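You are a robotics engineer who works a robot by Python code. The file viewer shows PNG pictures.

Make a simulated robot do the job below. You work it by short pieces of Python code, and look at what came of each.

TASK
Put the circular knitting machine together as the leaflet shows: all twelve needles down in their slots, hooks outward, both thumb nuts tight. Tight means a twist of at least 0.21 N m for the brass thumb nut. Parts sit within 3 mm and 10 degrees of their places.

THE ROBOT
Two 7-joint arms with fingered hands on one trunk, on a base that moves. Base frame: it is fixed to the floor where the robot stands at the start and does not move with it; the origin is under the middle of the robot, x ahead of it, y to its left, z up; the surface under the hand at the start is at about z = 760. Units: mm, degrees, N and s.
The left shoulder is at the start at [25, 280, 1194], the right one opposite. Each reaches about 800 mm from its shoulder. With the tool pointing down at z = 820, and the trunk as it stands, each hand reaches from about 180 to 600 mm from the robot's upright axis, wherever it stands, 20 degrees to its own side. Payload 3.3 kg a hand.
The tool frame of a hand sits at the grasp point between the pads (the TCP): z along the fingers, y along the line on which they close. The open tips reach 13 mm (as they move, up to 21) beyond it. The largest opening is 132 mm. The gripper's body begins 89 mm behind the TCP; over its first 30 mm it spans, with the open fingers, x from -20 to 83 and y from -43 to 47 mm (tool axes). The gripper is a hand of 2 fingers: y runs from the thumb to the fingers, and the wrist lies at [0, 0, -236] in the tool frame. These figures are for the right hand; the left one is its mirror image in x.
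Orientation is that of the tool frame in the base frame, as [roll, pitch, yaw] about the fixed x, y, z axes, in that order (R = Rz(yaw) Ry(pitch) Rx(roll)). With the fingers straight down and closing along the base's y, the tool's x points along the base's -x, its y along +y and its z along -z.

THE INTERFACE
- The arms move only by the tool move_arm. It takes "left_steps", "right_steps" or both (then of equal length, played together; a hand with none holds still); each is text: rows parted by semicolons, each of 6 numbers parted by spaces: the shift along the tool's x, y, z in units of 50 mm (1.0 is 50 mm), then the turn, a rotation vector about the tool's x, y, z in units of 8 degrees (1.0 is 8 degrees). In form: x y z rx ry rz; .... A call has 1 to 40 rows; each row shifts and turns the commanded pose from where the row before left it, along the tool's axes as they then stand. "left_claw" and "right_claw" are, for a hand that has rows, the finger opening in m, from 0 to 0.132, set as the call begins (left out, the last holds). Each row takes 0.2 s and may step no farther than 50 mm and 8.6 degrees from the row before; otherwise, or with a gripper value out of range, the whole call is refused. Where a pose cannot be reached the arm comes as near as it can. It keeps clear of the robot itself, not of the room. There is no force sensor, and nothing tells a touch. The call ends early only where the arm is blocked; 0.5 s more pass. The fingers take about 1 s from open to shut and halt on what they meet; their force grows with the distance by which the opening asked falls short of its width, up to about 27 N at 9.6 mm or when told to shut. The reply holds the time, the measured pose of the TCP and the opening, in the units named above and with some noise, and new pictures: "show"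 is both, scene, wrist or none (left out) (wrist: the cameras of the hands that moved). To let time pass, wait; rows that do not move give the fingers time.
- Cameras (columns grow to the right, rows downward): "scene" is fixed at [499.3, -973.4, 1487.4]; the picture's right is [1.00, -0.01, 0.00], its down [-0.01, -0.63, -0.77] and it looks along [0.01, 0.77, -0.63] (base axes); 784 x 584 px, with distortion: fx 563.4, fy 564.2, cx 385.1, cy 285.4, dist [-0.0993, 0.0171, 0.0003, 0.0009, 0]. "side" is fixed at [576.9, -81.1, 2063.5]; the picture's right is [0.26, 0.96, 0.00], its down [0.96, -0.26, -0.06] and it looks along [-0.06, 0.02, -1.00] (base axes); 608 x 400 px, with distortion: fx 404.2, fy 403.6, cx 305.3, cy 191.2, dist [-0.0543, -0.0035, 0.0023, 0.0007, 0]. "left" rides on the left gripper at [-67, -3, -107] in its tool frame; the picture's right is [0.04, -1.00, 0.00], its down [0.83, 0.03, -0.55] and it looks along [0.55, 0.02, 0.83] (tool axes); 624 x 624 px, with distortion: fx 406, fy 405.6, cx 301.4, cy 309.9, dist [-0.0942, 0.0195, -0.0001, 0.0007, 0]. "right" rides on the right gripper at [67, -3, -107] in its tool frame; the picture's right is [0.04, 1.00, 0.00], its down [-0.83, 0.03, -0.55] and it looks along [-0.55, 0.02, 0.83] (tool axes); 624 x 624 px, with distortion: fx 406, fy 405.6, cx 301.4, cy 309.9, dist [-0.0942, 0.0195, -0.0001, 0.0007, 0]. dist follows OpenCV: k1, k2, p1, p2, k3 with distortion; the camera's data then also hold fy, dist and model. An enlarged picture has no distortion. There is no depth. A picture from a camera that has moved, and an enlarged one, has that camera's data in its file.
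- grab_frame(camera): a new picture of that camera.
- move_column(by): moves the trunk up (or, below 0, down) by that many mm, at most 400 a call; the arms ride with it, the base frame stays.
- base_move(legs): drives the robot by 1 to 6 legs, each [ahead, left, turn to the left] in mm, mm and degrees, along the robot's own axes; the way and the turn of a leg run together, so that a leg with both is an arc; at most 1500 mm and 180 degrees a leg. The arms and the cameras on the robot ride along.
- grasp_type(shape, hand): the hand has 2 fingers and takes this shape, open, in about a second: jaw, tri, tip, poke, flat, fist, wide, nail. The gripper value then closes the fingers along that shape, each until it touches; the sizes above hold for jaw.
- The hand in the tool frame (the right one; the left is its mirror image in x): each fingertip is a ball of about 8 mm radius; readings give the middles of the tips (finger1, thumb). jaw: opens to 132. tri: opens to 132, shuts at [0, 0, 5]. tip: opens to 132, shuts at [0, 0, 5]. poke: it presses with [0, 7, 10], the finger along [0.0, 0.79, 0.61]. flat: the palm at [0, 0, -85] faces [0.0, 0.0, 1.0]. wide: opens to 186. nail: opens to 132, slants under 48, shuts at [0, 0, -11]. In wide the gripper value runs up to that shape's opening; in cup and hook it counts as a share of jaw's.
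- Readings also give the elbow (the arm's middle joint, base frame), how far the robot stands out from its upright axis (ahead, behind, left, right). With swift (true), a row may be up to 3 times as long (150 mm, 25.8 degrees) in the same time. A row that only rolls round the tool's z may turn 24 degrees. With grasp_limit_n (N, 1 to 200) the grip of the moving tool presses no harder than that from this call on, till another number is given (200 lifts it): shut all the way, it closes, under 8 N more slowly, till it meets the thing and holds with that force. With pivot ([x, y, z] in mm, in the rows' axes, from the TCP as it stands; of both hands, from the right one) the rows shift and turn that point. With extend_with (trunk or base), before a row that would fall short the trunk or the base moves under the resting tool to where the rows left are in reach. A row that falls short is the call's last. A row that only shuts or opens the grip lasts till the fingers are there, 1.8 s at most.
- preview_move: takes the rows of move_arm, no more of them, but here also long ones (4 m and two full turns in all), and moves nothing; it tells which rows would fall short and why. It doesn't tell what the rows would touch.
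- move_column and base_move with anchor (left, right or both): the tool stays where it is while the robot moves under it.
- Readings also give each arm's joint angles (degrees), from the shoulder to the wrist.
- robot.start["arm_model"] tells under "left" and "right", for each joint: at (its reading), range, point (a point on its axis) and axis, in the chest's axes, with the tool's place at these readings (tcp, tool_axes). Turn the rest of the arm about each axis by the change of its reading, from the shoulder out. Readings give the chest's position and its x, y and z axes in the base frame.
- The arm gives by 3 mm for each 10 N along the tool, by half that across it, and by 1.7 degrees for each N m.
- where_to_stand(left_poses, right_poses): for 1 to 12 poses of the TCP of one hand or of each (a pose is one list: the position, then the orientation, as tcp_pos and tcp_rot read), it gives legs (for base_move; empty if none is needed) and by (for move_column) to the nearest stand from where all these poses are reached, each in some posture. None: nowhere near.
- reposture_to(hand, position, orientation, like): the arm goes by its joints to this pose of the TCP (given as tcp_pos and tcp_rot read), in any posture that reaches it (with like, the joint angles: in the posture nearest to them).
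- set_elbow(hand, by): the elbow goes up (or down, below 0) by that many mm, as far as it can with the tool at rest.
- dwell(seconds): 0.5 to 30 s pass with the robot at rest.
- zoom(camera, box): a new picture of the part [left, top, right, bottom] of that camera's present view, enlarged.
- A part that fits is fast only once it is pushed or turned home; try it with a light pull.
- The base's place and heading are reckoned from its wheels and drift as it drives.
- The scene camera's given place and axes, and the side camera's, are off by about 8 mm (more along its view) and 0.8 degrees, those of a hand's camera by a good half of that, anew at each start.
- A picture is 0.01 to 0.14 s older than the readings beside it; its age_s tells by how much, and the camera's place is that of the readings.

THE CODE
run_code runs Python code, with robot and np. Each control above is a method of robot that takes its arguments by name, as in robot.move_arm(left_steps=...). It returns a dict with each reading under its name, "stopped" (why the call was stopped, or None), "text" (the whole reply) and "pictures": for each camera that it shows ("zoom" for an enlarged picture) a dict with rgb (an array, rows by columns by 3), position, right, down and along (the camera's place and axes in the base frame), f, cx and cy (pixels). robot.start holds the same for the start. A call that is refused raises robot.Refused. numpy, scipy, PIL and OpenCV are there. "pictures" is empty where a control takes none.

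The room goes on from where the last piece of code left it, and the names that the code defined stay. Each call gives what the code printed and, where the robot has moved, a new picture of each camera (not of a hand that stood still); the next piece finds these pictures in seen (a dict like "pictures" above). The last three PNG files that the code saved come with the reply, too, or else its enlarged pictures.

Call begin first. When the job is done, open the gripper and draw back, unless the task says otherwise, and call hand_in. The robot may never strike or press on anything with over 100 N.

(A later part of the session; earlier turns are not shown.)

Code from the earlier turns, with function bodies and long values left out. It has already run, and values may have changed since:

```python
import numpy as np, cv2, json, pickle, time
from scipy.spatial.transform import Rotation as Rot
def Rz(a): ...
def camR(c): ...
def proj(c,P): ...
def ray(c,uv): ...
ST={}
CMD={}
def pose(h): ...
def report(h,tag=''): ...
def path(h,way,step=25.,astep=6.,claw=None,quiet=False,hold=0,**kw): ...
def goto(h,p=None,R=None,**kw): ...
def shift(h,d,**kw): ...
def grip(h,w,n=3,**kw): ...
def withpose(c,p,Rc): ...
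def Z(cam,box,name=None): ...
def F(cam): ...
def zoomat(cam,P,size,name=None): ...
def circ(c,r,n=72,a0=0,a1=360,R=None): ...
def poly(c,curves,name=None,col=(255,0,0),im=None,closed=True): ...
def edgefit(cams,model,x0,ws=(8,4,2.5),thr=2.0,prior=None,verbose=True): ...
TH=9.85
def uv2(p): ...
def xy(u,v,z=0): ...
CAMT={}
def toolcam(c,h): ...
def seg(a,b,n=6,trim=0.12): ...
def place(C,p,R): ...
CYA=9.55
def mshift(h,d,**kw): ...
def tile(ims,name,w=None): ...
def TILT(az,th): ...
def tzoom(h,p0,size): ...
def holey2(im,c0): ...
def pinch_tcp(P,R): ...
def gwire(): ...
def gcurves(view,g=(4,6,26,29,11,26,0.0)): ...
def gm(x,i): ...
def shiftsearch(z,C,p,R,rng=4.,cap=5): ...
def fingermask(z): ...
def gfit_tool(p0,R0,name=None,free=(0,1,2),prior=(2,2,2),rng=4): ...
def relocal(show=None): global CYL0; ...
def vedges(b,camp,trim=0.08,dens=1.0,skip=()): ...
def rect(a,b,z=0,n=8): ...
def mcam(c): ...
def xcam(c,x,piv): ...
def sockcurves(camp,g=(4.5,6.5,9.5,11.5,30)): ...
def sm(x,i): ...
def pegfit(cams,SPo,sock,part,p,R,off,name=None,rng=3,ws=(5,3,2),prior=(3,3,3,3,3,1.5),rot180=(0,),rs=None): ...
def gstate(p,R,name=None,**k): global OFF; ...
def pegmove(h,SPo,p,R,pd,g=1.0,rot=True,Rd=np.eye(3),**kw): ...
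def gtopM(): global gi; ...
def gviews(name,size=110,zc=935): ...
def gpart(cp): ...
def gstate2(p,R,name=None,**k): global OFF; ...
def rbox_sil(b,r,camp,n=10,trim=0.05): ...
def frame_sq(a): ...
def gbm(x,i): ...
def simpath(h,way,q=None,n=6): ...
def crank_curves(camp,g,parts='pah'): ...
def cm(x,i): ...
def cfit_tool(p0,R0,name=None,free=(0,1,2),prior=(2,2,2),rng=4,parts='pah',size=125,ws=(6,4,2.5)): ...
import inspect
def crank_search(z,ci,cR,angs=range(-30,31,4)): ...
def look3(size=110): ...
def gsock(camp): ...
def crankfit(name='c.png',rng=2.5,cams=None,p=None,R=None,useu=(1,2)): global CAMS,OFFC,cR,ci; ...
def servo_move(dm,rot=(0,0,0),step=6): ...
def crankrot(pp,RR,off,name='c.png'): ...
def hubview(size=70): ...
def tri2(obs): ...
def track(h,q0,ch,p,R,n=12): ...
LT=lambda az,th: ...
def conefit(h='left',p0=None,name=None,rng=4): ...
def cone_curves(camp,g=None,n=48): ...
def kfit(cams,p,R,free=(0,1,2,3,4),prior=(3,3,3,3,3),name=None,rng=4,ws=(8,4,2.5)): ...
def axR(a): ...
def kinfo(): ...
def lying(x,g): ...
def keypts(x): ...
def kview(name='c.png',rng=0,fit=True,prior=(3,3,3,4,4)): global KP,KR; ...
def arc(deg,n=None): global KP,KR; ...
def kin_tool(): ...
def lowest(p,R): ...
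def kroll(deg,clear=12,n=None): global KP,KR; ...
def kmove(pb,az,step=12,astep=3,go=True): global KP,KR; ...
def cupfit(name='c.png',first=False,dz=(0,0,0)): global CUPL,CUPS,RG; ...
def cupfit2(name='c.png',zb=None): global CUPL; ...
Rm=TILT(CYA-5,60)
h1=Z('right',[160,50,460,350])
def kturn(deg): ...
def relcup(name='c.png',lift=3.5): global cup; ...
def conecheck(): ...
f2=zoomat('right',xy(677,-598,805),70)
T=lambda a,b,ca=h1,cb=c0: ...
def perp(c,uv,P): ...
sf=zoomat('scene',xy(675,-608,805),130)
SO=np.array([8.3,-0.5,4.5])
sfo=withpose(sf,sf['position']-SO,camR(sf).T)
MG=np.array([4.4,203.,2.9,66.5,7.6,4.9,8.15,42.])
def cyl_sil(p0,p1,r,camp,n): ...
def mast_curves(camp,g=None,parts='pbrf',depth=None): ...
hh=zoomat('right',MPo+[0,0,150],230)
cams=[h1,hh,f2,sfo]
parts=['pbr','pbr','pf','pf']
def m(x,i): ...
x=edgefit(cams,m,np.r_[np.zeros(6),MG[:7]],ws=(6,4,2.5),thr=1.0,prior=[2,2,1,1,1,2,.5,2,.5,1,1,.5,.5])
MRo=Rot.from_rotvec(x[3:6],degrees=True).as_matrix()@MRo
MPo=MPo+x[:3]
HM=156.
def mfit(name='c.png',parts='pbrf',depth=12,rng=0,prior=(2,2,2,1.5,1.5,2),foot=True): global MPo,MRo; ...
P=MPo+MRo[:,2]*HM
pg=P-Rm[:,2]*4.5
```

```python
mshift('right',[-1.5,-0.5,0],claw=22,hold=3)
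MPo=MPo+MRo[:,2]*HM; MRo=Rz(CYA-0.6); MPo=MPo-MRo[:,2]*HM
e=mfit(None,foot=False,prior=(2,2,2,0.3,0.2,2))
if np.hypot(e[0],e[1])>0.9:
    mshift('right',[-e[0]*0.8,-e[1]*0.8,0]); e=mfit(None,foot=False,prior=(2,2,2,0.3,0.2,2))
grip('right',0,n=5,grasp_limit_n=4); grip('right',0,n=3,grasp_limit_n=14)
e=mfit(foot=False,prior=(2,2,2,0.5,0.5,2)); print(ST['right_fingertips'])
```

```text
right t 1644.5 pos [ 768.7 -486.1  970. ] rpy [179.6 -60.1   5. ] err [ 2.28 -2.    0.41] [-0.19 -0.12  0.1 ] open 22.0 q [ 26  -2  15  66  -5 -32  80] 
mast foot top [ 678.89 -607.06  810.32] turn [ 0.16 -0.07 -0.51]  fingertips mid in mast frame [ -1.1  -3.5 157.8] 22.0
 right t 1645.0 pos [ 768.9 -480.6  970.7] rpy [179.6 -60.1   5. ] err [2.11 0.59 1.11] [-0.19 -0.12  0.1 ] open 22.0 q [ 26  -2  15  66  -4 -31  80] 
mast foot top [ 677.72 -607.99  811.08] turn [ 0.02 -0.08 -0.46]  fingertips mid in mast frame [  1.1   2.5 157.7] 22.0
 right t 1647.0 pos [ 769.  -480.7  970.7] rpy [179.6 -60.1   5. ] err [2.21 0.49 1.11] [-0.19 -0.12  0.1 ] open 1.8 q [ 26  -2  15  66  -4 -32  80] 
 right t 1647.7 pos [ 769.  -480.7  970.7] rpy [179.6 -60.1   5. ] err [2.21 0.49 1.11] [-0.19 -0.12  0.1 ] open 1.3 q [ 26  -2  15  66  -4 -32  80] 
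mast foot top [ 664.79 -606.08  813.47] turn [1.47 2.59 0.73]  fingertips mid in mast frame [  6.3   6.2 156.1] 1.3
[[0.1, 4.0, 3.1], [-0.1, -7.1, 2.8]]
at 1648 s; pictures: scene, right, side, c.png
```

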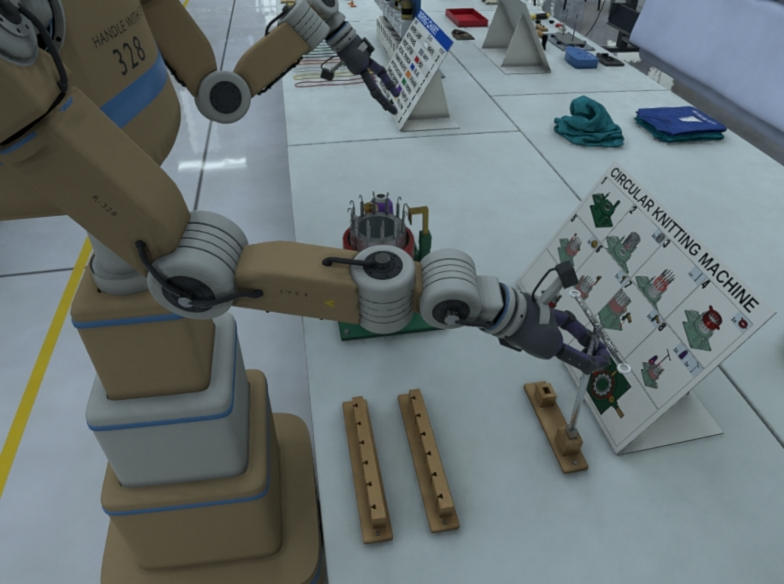

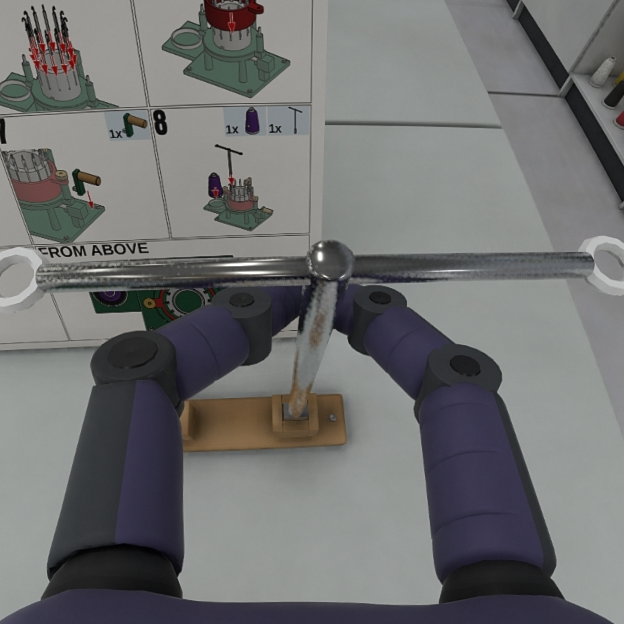

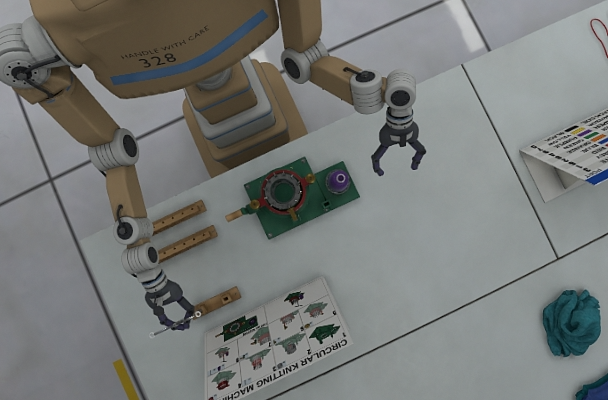

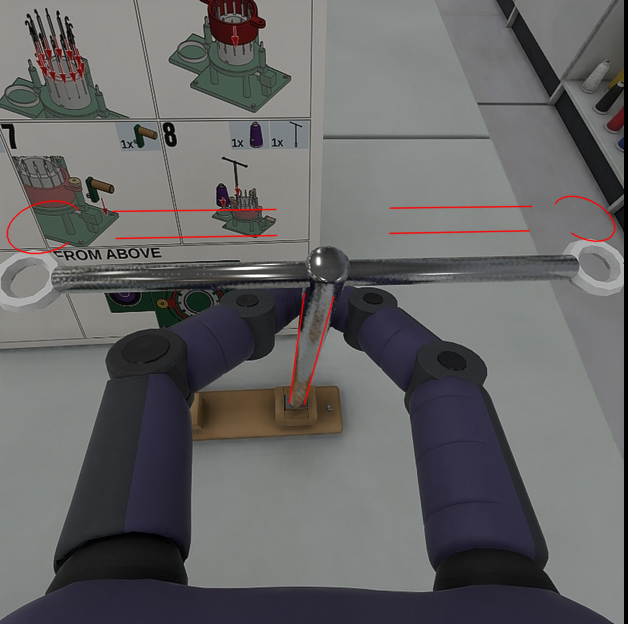

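```python
sv=zoomat('scene',xy(680,-608,960),160)
grip('right',30,n=5)
s2=zoomat('scene',xy(680,-608,960),160)
tile([sv['rgb'],s2['rgb']],'d.png')
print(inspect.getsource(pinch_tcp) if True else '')
```

```text
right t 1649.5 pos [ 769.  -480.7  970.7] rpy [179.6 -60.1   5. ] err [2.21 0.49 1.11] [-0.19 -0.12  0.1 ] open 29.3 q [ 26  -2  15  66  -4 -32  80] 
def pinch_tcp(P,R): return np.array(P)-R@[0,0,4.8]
at 1650 s; pictures: scene, right, side, d.png
```

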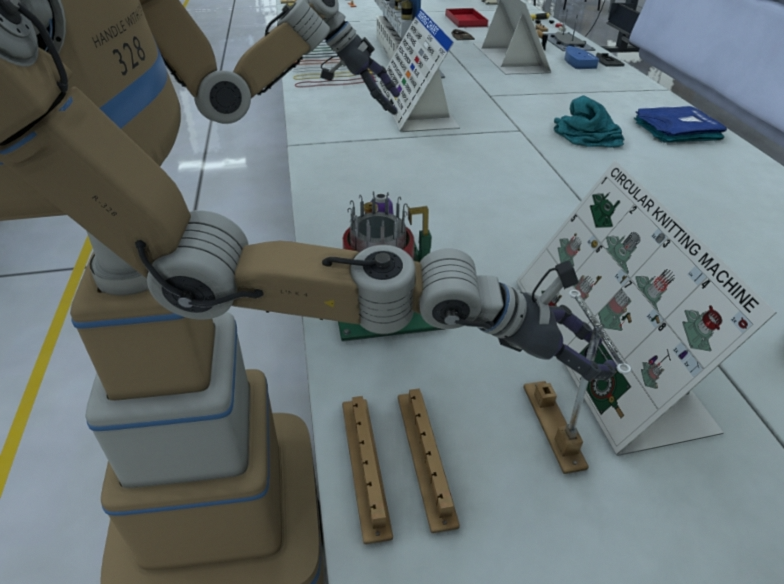

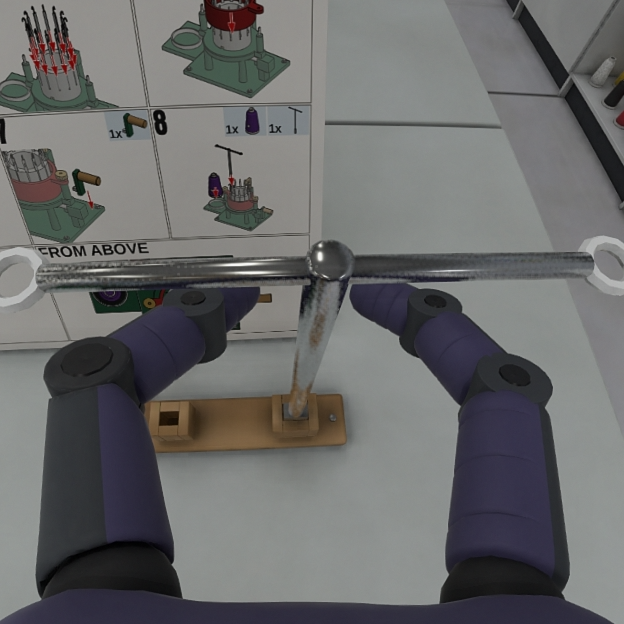

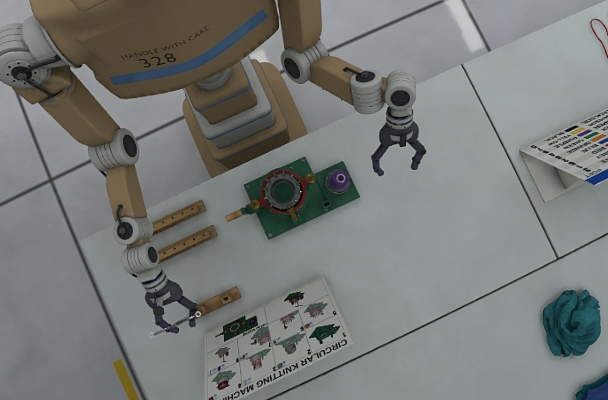

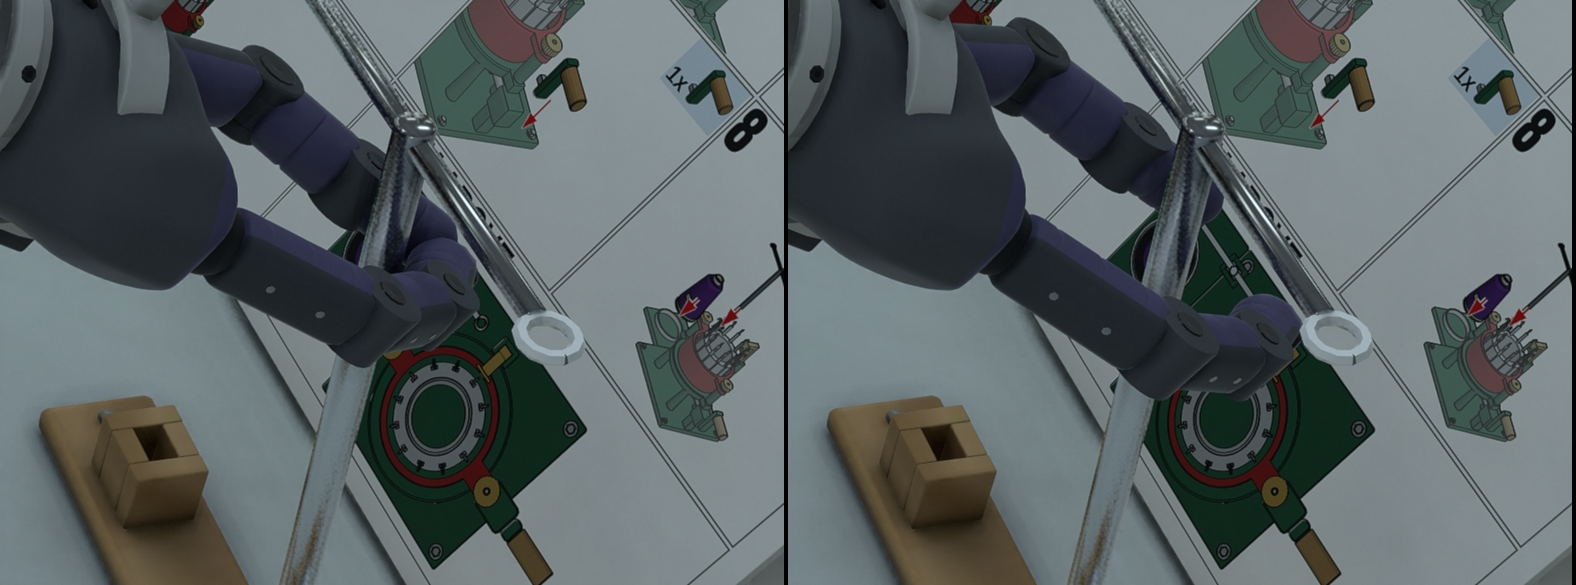

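```python
c0=F('right'); o,v=ray(c0,np.array([330,262.])); foot0=xy(677.7,-608.3,811.3); piv=foot0-[0,0,28]
Lb=28+MG[1]+3
bq=o@v-piv@v; tt=-bq-np.sqrt(bq*bq-((o-piv)@(o-piv)-Lb**2)); ballp=o+v*tt; print(uv2(ballp))
a_=(ballp-piv)/Lb; w=np.cross([0,0,1.],a_); MRo=Rot.from_rotvec(w).as_matrix()@Rz(CYA); MPo=piv+a_*28
def mfit(name='c.png',depth=12,prior=(2,2,2,1.5,1.5,2),foot=True,scene=True,ws=(10,6,4,2.5),fparts='p'):
    global MPo,MRo
    zs=[zoomat('right',MPo+MRo[:,2]*185,190)]; pr=['pbr']
    if foot: zs.append(zoomat('right',MPo+MRo[:,2]*(-5),70)); pr.append(fparts)
    for z in zs: z['mask']=fingermask(z)
    if scene:
        s=zoomat('scene',MPo+MRo[:,2]*100+SO,260); zs.append(withpose(s,s['position']-SO,camR(s).T)); pr.append('pbr')
    CC=[mast_curves(MRo.T@(z['position']-MPo),MG,pp_,depth=depth) for z,pp_ in zip(zs,pr)]
    cen=MPo+MRo[:,2]*HM
    def m(x,i):
        R=Rot.from_rotvec(x[3:6],degrees=True).as_matrix()@MRo; return place(CC[i],cen+x[:3]-R[:,2]*HM+(x[6:9] if scene and i==len(zs)-1 else 0),R)
    x=edgefit(zs,m,np.zeros(9),ws=ws,thr=1.0,prior=list(prior)+[2,2,2],verbose=False)
    if name: tile([poly(z,m(x,i),closed=False)[:,:620] if z['rgb'].shape[1]<700 else poly(z,m(x,i),closed=False)[:,100:700] for i,z in enumerate(zs)],name)
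    MRo=Rot.from_rotvec(x[3:6],degrees=True).as_matrix()@MRo; MPo=cen+x[:3]-MRo[:,2]*HM
    pt,Rt=pose('right'); mid=pt+Rt@np.array(ST['right_fingertips']).mean(0); e=MRo.T@(mid-MPo)
    print('mast foot top',uv2(MPo),'turn',Rot.from_matrix(Rz(-CYA)@MRo).as_rotvec(degrees=True),' tips mid in mast frame',e.round(1),ST['right_opening'],'scene off',x[6:9].round(1))
    return e
e=mfit(None); e=mfit()
```

```text
[ 660.87 -608.45 1016.62]
mast foot top [ 675.37 -608.95  810.35] turn [ 0.05 -3.89 -0.72]  tips mid in mast frame [ 14.4   4.2 157.4] 29.3 scene off [-0.5  0.2  1. ]
mast foot top [ 674.46 -608.48  810.27] turn [ 0.18 -3.63 -0.63]  tips mid in mast frame [ 14.6   4.1 157.5] 29.3 scene off [ 0.  -0.4  1. ]
at 1650 s; pictures: c.png
```

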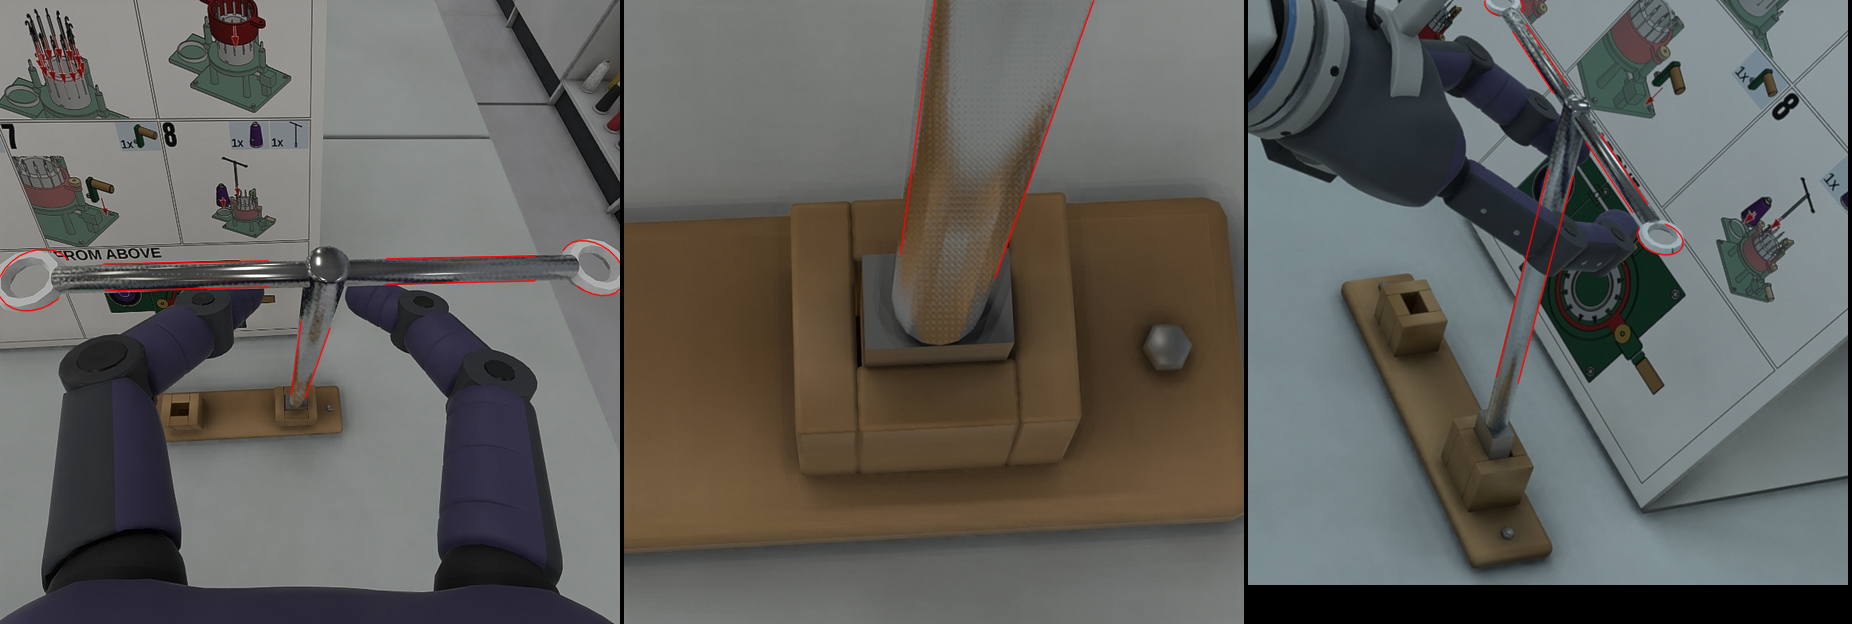

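```python
HM=160.
Rm2=MRo@TILT(-6,68)
def tipservo(target=(-0.6,0),n=4,tol=0.6):
    for it in range(n):
        e=mfit(None if it<n-1 else 'c.png',prior=(1.5,1.5,1,0.3,0.3,1),scene=False)
        d=e[:2]-np.array(target)
        if np.linalg.norm(d)<tol: break
        if it<n-1: shift('right',MRo@np.r_[-d*0.6,0],quiet=True)
    return e
P=MPo+MRo@np.array([-0.6,0,HM]); err=pose('right')[0]-CMD['right'][0]
goto('right',P-Rm2[:,2]*4.0-[2.2,0,1],Rm2,step=5,astep=3)
grip('right',21,n=3)
e=tipservo(n=6); report('right'); print(ST['right_fingertips'])
```

```text
right t 1650.9 pos [ 754.5 -489.3  969.8] rpy [-178.2  -71.5    1.2] err [ 2.38 -2.74 -0.37] [-0.01  0.08 -0.03] open 29.3 q [ 20  -3  17  67  -7 -14  81] 
 right t 1651.8 pos [ 754.4 -489.2  970.1] rpy [-178.2  -71.5    1.2] err [ 2.28 -2.64 -0.07] [-0.01  0.08 -0.03] open 22.3 q [ 20  -3  17  67  -7 -14  81] 
mast foot top [ 680.37 -608.34  811.94] turn [-0.53 -5.4  -1.07]  tips mid in mast frame [ -1.9  -4.5 157. ] 22.3 scene off [0. 0. 0.]
mast foot top [ 677.02 -607.24  812.63] turn [-0.15 -4.44 -0.58]  tips mid in mast frame [ -0.4   0.2 156.6] 22.3 scene off [0. 0. 0.]
 right t 1652.3 pos [ 754.5 -484.5  970.7] rpy [-178.4  -71.5    1.3] err [ 1.99 -0.71  0.47] [-0.08  0.08 -0.12] open 22.3 q [ 20  -4  17  67  -6 -14  81] 
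[[-1.1, 18.0, 5.2], [-0.1, -18.8, 3.6]]
at 1652 s; pictures: scene, right, side, 3321_zoom.png, 3324_zoom.png, 3326_zoom.png
```

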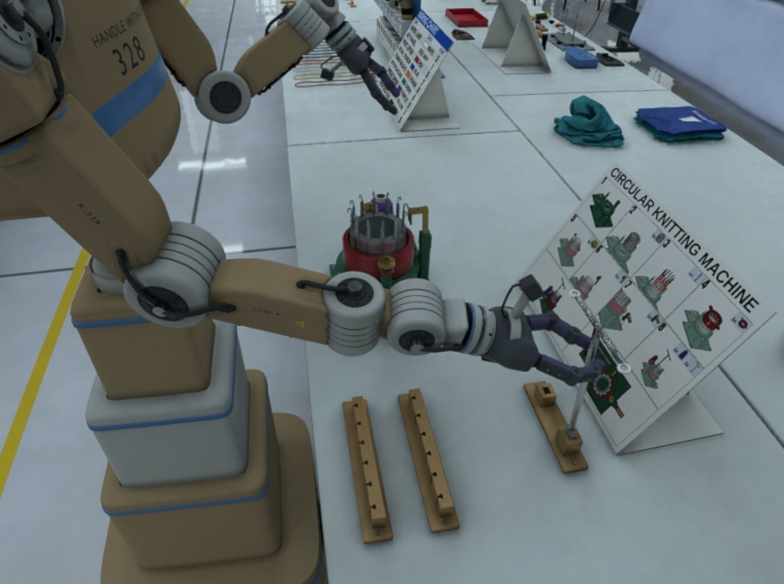

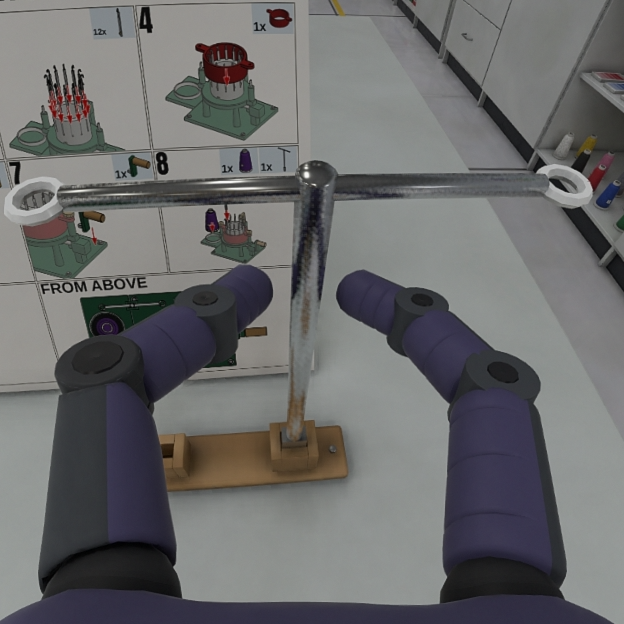

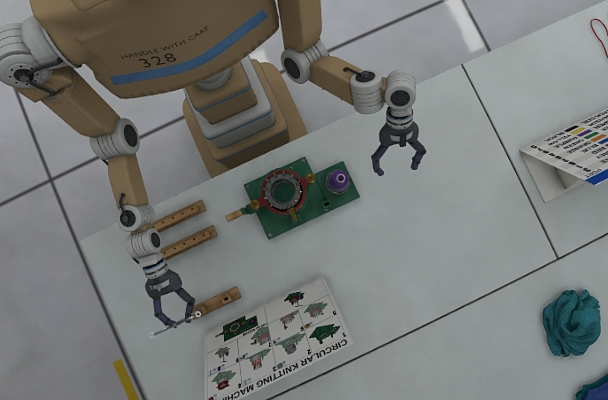

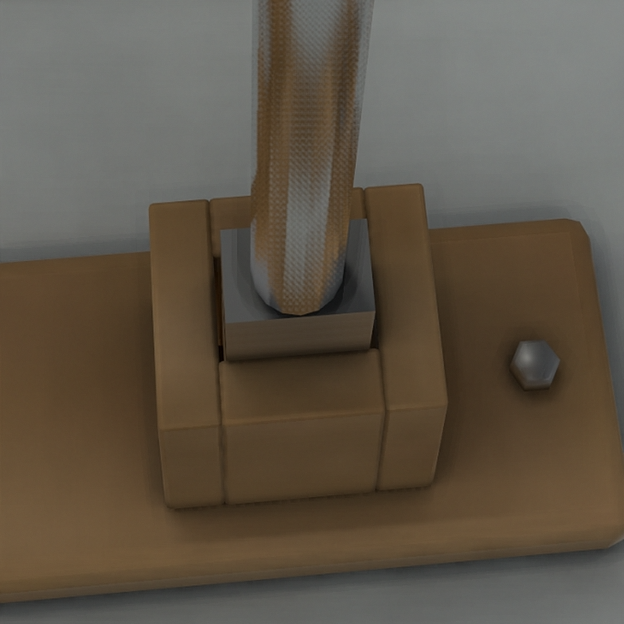

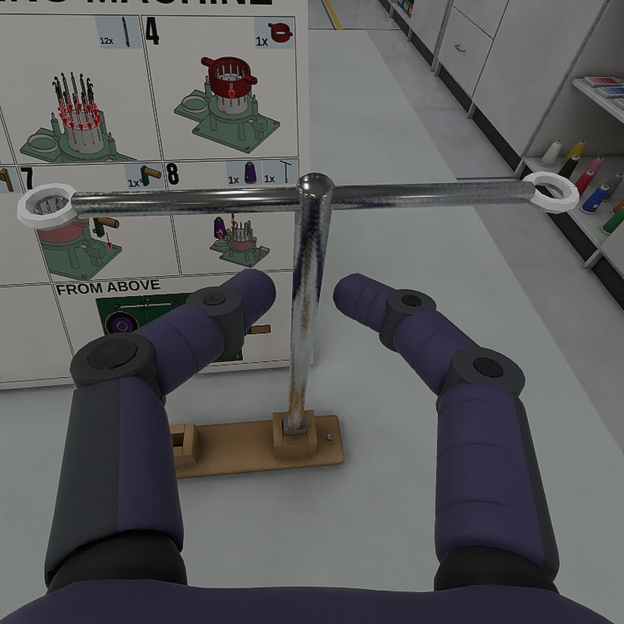

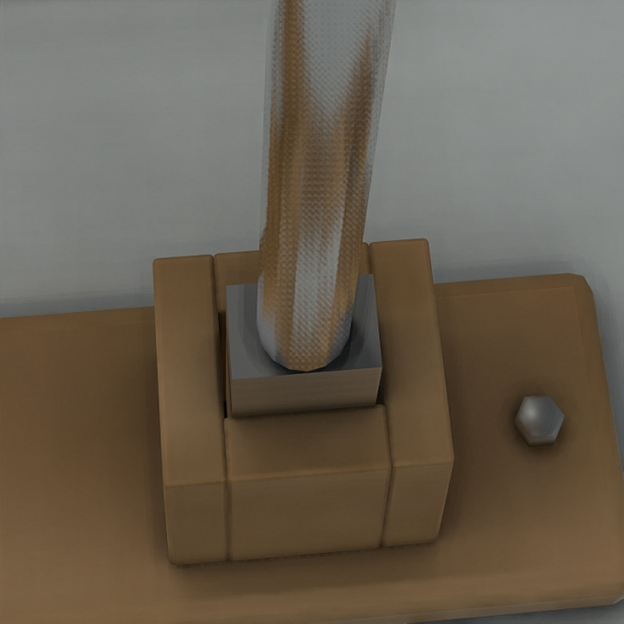

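```python
pt,Rt=pose('right'); mp=Rt.T@(MPo-pt); mR=Rt.T@MRo
def foot_top(g=None):
    a,b=(MG if g is None else g)[5:7]
    return [seg([-a,-b,0],[-a,b,0],10),seg([-a,b,0],[a,b,0],6),seg([-a,-b,0],[a,-b,0],6),seg([a,-b,0],[a,-5.5,0],3),seg([a,b,0],[a,5.5,0],3)]
def mtool(name='c.png',prior=(1.5,1.5,1.5,1.5,1.5,1.5),rng=1.5,ws=(8,5,3,2)):
    global mp,mR,MPo,MRo
    z1,pt,Rt=tzoom('right',mp+mR[:,2]*185,190); z2,pt2,Rt2=tzoom('right',mp+mR[:,2]*(-5),70); zs=[z1,z2]
    for z in zs: z['mask']=fingermask(z)
    CC=[mast_curves(mR.T@(z1['position']-mp),MG,'pbr'),foot_top()+cyl_sil([0,0,2],[0,0,60],MG[0],mR.T@(z2['position']-mp),16)]
    cen=mp+mR[:,2]*HM
    if rng:
        q=shiftsearch(z2,CC[1],mp,mR,rng*3); a_=cen-q; a_/=np.linalg.norm(a_); mR=Rot.from_rotvec(np.cross(mR[:,2],a_)).as_matrix()@mR
    def m(x,i):
        R=Rot.from_rotvec(x[3:6],degrees=True).as_matrix()@mR; return place(CC[i],cen+x[:3]-R[:,2]*HM,R)
    x=edgefit(zs,m,np.zeros(6),ws=ws,thr=1.0,prior=list(prior),verbose=False)
    if name: tile([poly(z,m(x,i),closed=False) for i,z in enumerate(zs)],name)
    mR=Rot.from_rotvec(x[3:6],degrees=True).as_matrix()@mR; mp=cen+x[:3]-mR[:,2]*HM
    pt,Rt=pose('right'); MPo=pt+Rt@mp; MRo=Rt@mR
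    e=mR.T@(np.array([0,-0.3,4.3])-mp)
    print('tips mid in mast frame',e.round(2),'turn in machine',Rot.from_matrix(Rz(-CYA)@MRo).as_rotvec(degrees=True),'foot',uv2(MPo),'open',ST['right_opening'])
    return e
e=mtool(None); e=mtool()
```

```text
Traceback (most recent call last):
  File "code288", line 22, in <module>
    e=mtool(None); e=mtool()
  File "code288", line 7, in mtool
    z1,pt,Rt=tzoom('right',mp+mR[:,2]*185,190); z2,pt2,Rt2=tzoom('right',mp+mR[:,2]*(-5),70); zs=[z1,z2]
             ~~~~~^^^^^^^^^^^^^^^^^^^^^^^^^^^^
  File "code14", line 4, in Z
    p=robot.zoom(camera=cam,box=[int(round(b)) for b in box])['pictures']['zoom']
      ~~~~~~~~~~^^^^^^^^^^^^^^^^^^^^^^^^^^^^^^^^^^^^^^^^^^^^^
Refused: -50 is not a number from 0 to 624
at 1652 s; pictures: none, as the robot has not moved
```

```python
def tzoom(h,p0,size):
    f=withpose(robot.start['pictures'][h],*CAMT[h]); uv=proj(f,p0)[0]; d=np.linalg.norm(p0-CAMT[h][0]); w=min(312,size/2*406/d); n=int(2*w)
    x0=int(np.clip(uv[0]-w,0,624-n)); y0=int(np.clip(uv[1]-w,0,624-n))
    z=Z(h,[x0,y0,x0+n,y0+n]); tz=toolcam(z,h)
    Rt=camR(z).T@camR(tz); return tz,z['position']-Rt@tz['position'],Rt
e=mtool(None); e=mtool()
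```

```text
tips mid in mast frame [ -0.24  -0.39 158.05] turn in machine [-0.19 -4.35 -0.68] foot [ 676.81 -606.88  811.77] open 22.3
tips mid in mast frame [ -0.27  -0.41 158.07] turn in machine [-0.19 -4.34 -0.69] foot [ 676.81 -606.88  811.74] open 22.3
at 1652 s; pictures: c.png
```

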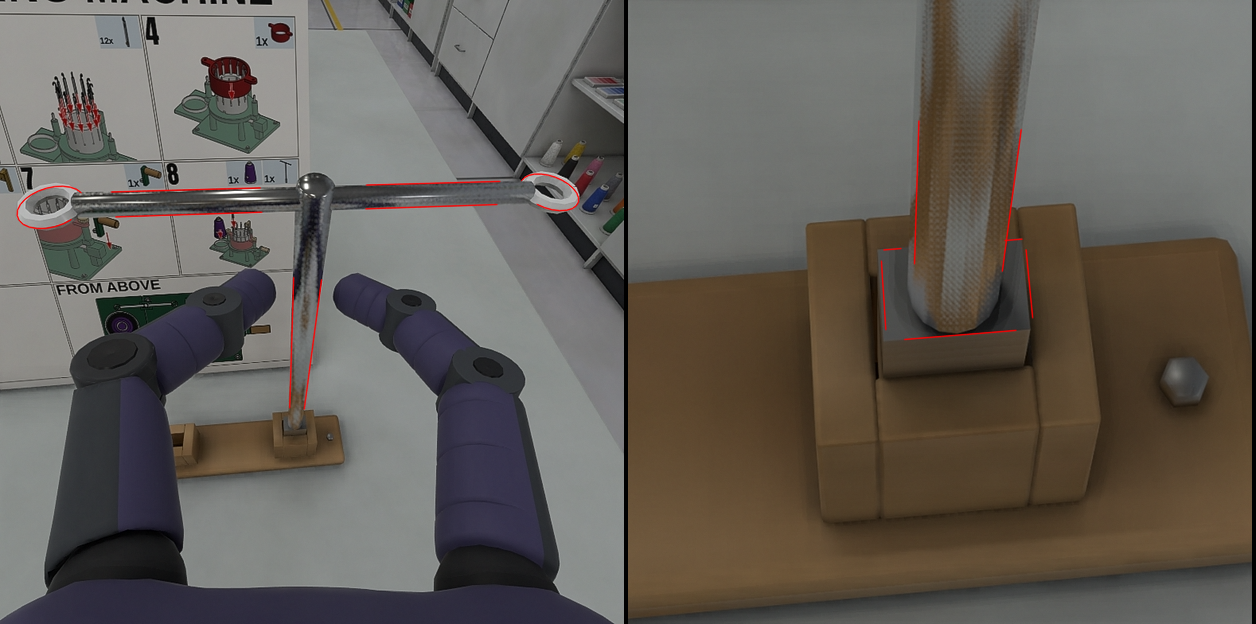

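```python
ims=[]
for w in (14,10.5,7,3.5):
    grip('right',w,n=3,quiet=True,grasp_limit_n=12); e=mtool(None,rng=0); print(w,ST['right_fingertips'])
    ims.append(tzoom('right',np.array([0,0,4.]),60)[0]['rgb'][90:530,90:530])
    if abs(e[0])>2: break
tile(ims,'c.png')
```

```text
tips mid in mast frame [ -0.43  -1.99 158.09] turn in machine [-0.8  -4.26 -0.61] foot [ 676.65 -607.06  811.91] open 12.2
14 [[0.2, 10.9, 3.8], [0.1, -13.6, 3.9]]
tips mid in mast frame [ -1.24  -1.69 158.16] turn in machine [-0.72 -4.13 -0.71] foot [ 677.12 -607.05  811.88] open 8.4
10.5 [[-0.2, 11.2, 5.1], [-0.3, -13.8, 5.2]]
tips mid in mast frame [  0.05  -1.92 157.88] turn in machine [-0.7 -4.4 -0.5] foot [ 676.56 -606.72  811.91] open 8.0
7 [[-0.7, 8.8, 3.6], [0.1, -12.0, 3.6]]
tips mid in mast frame [  0.35  -1.85 157.91] turn in machine [-0.71 -4.48 -0.59] foot [ 676.56 -606.84  811.78] open 7.6
3.5 [[-0.7, 8.8, 3.6], [0.1, -12.0, 3.6]]
at 1657 s; pictures: scene, right, side, c.png
```

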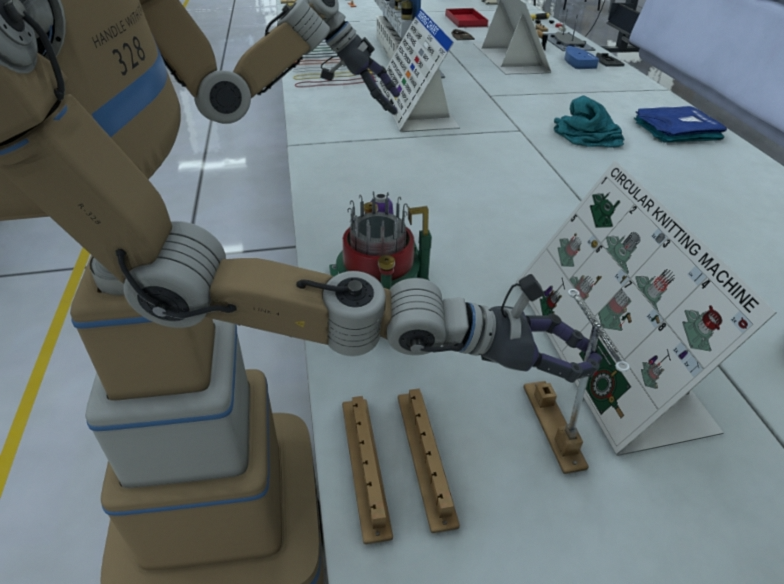

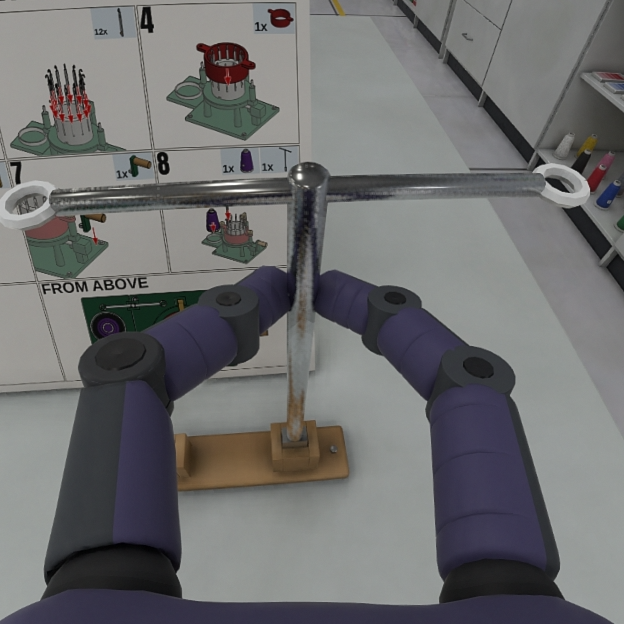

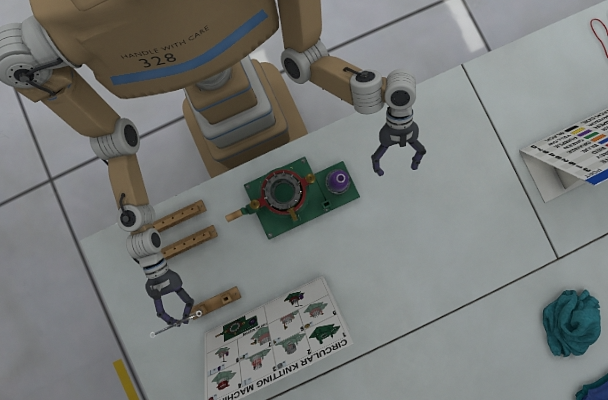

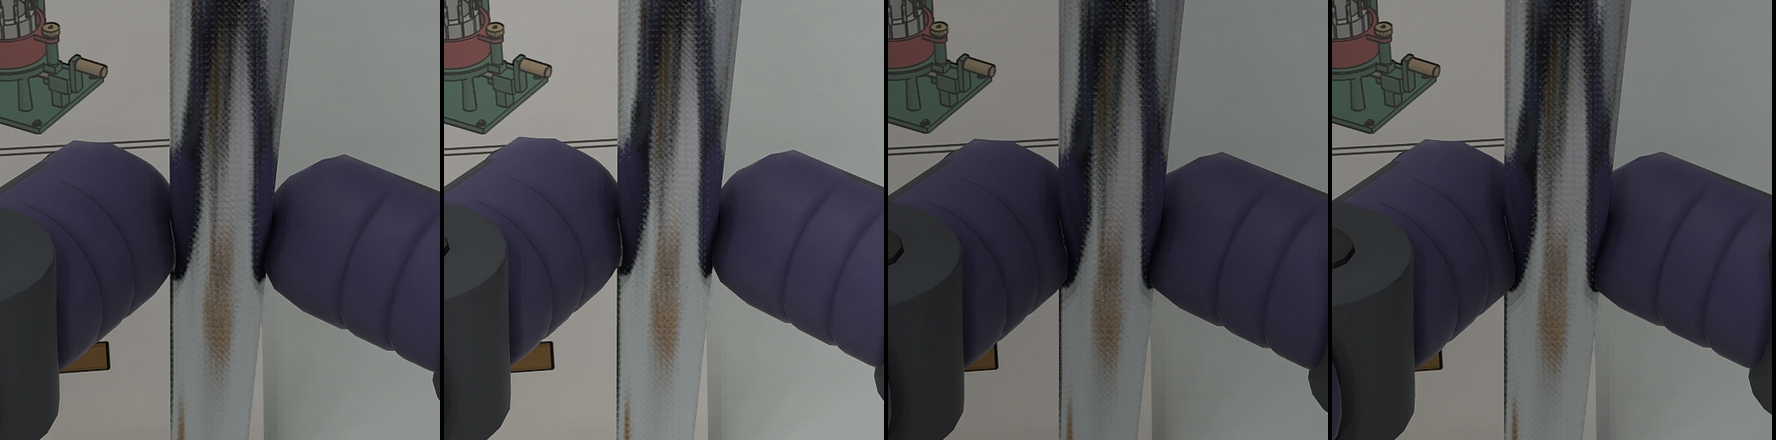

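```python
def mastmove(foot,Rd=None,step=8,astep=1.5,**kw):
    """move so that the foot's top centre goes to foot, the mast to Rd; relative to the present command"""
    pt,Rt=pose('right'); pc,Rc=CMD['right']; Rd=Rz(CYA) if Rd is None else Rd
    R=Rd@mR.T; p=np.array(foot)-R@mp
    dR=R@Rt.T; goto('right',pc+(p-pt),dR@Rc,step=step,astep=astep,**kw)
mastmove(xy(678,-607.3,812.5),Rz(CYA-0.7)); e=mtool(None,rng=1)
shift('right',[0,0,10],step=3); e=mtool(rng=1); print(ST['right_fingertips'])
```

```text
right t 1658.2 pos [ 767.2 -484.2  971.7] rpy [-177.8  -67.3    0.8] err [ 0.6  -0.25 -0.01] [ 0.07 -0.25  0.05] open 7.5 q [ 23  -3  16  65  -4 -20  80] 
tips mid in mast frame [  0.57  -1.72 158.11] turn in machine [ 0.21 -0.56 -2.33] foot [ 678.11 -606.18  811.95] open 7.5
 right t 1659.5 pos [ 768.2 -483.6  982.2] rpy [-177.9  -67.3    0.6] err [1.6  0.35 0.49] [ 0.03 -0.25 -0.25] open 6.8 q [ 23  -4  16  68  -4 -23  80] 
tips mid in mast frame [  0.51  -1.86 158.24] turn in machine [ 0.03 -0.58 -4.68] foot [ 679.37 -606.16  822.31] open 6.8
[[-0.7, 8.8, 3.6], [0.0, -11.5, 4.8]]
at 1659 s; pictures: scene, right, side, c.png
```

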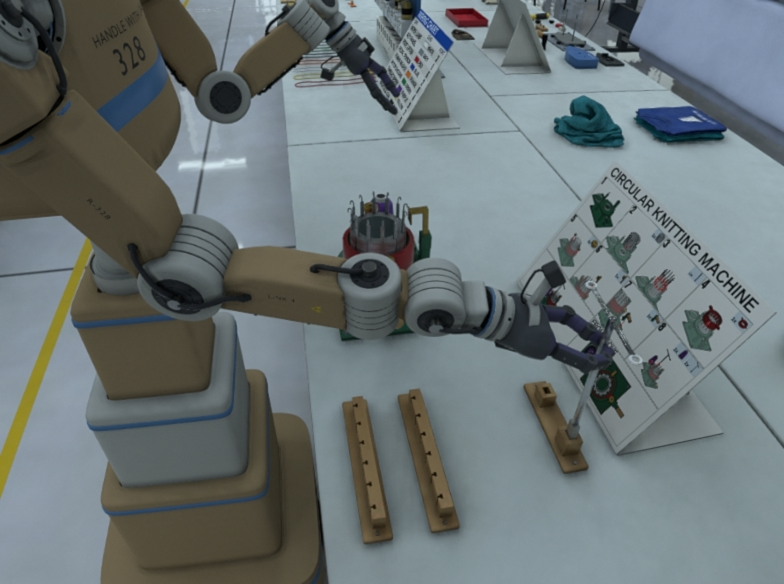

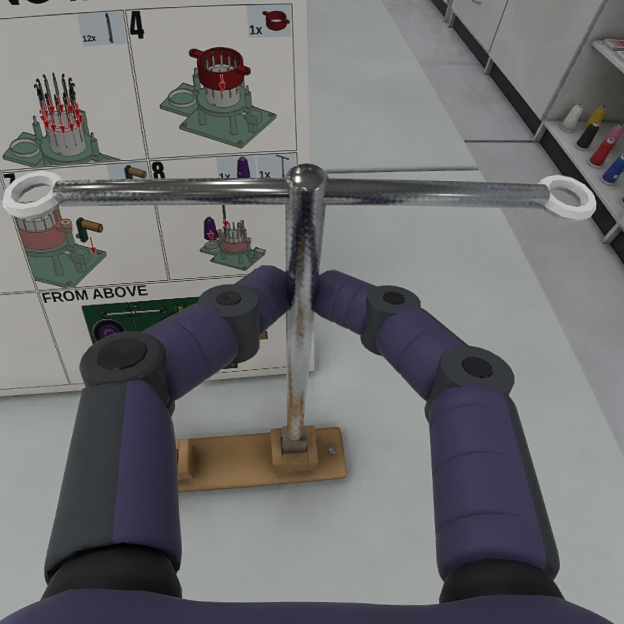

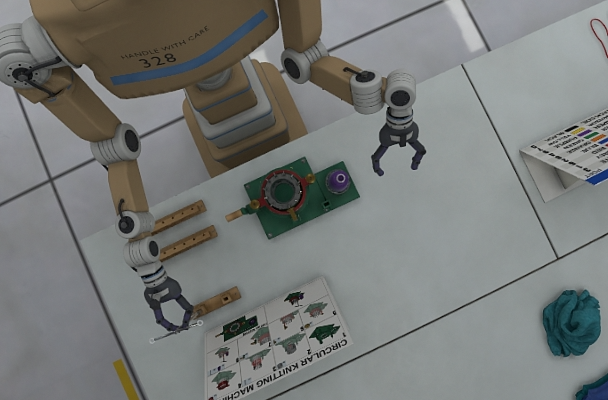

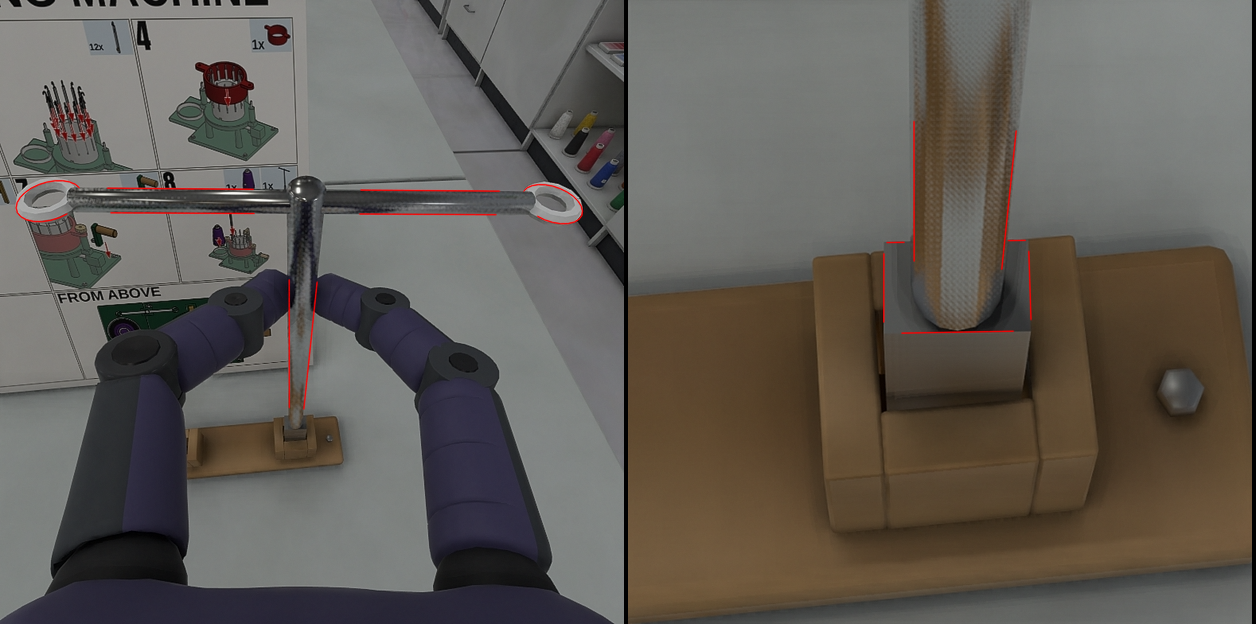

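```python
def yawtool():
    y=mR[:,1]; return np.degrees(np.arctan2(y@np.cross(mR[:,2],[0,-1,0]),y@[0,-1,0])).round(2)
print('yaw in grip',yawtool())
mastmove(xy(678,-607,822),Rz(CYA+1.0)); e=mtool(None,rng=1); print('yaw in grip',yawtool())
for dz in (7,-10,10,-10):
    shift('right',[0,0,dz],step=5,quiet=True); e=mtool('c.png' if dz==-10 else None,rng=1); print('yaw in grip',yawtool(),ST['right_fingertips'])
```

```text
yaw in grip 2.34
 right t 1660.9 pos [ 768.  -486.7  982.2] rpy [-177.8  -66.8    6.2] err [ 0.78 -1.67  0.76] [ 0.2  -0.3  -0.23] open 7.5 q [ 24   0  18  67 -14 -24  83] 
tips mid in mast frame [  0.98  -2.16 158.23] turn in machine [ 0.19 -0.52  0.65] foot [ 677.84 -608.    822.29] open 7.5
yaw in grip 1.98
tips mid in mast frame [  0.99  -2.25 158.22] turn in machine [ 0.2  -0.51  0.67] foot [ 677.48 -606.73  828.59] open 7.5
yaw in grip 1.9 [[0.1, 8.4, 3.5], [0.4, -11.7, 3.7]]
tips mid in mast frame [  0.96  -2.1  158.27] turn in machine [ 0.13 -0.66  0.69] foot [ 679.05 -608.17  818.44] open 7.5
yaw in grip 2.03 [[0.1, 8.4, 3.5], [0.4, -11.7, 3.7]]
tips mid in mast frame [  0.98  -2.13 158.25] turn in machine [ 0.15 -0.43  0.73] foot [ 677.2  -606.77  828.06] open 7.5
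yaw in grip 1.95 [[0.1, 8.4, 3.5], [0.4, -11.7, 3.7]]
tips mid in mast frame [  1.    -2.11 158.25] turn in machine [ 0.17 -0.43  0.7 ] foot [ 679.95 -606.51  819.07] open 7.5
yaw in grip 2.03 [[0.1, 8.4, 3.5], [0.4, -11.7, 3.7]]
at 1664 s; pictures: scene, right, side, c.png
```

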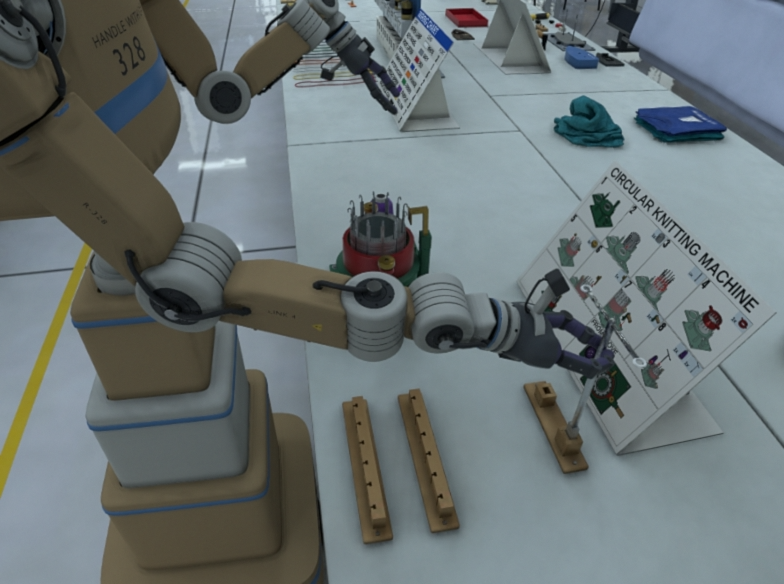

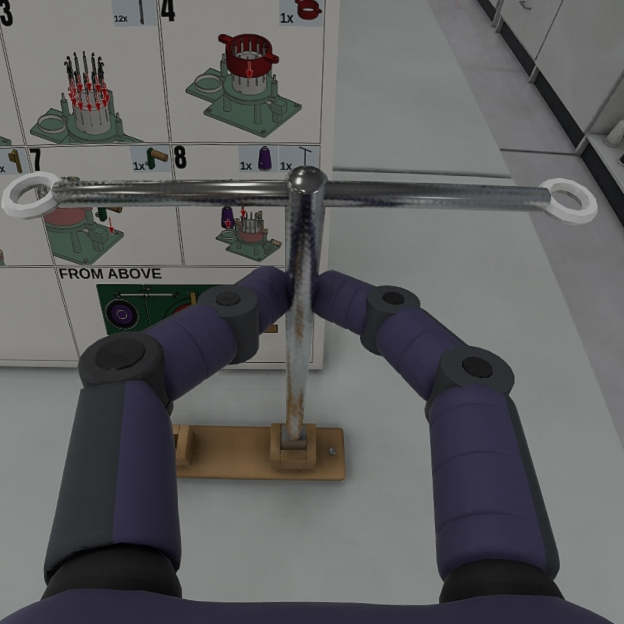

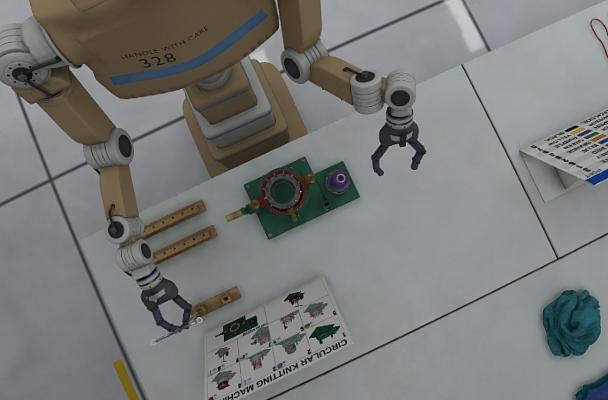

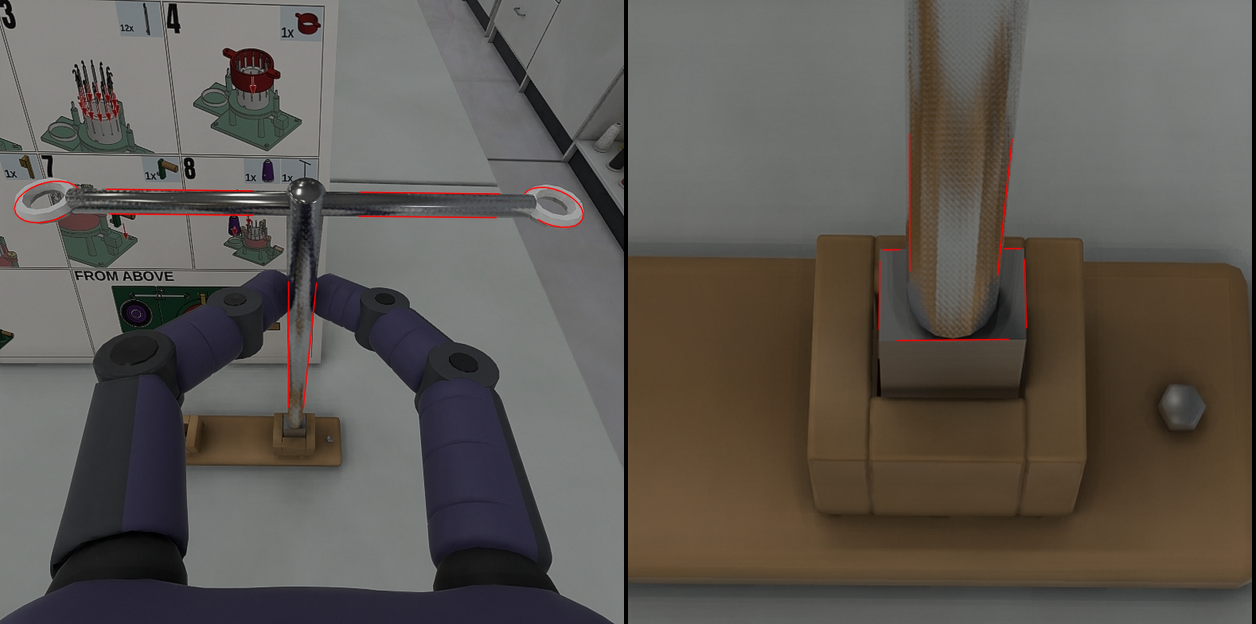

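```python
shift('right',[0,0,18],step=5); shift('right',[0,0,22],step=5); e=mtool(rng=1); print('yaw in grip',yawtool(),ST['right_fingertips'])
sf=zoomat('scene',MPo+SO+[0,0,-20],110); zf=tzoom('right',mp-mR[:,2]*20,70)[0]
sfo=withpose(sf,sf['position']-SO,camR(sf).T)
tile([poly(sfo,place(mast_curves(MRo.T@(sfo['position']-MPo),MG,'f'),MPo,MRo),closed=False),poly(zf,place(mast_curves(mR.T@(zf['position']-mp),MG,'f'),mp,mR),closed=False)],'d.png')
```

```text
right t 1665.4 pos [ 766.8 -486.2  995.7] rpy [-177.8  -66.7    6.2] err [-0.42 -1.17 -0.74] [ 0.18 -0.2  -0.23] open 7.5 q [ 23   1  17  70 -14 -27  85] 
 right t 1666.9 pos [ 768.2 -484.4 1018.9] rpy [-177.8  -66.8    6.2] err [0.98 0.63 0.46] [ 0.2  -0.3  -0.23] open 7.5 q [ 23   0  17  75 -14 -32  86] 
tips mid in mast frame [  0.99  -2.21 158.28] turn in machine [ 0.03 -0.48  0.48] foot [ 678.3  -606.18  858.93] open 7.5
yaw in grip 1.82 [[0.1, 8.4, 3.5], [0.4, -11.7, 3.7]]
at 1667 s; pictures: scene, right, side, c.png, d.png
```

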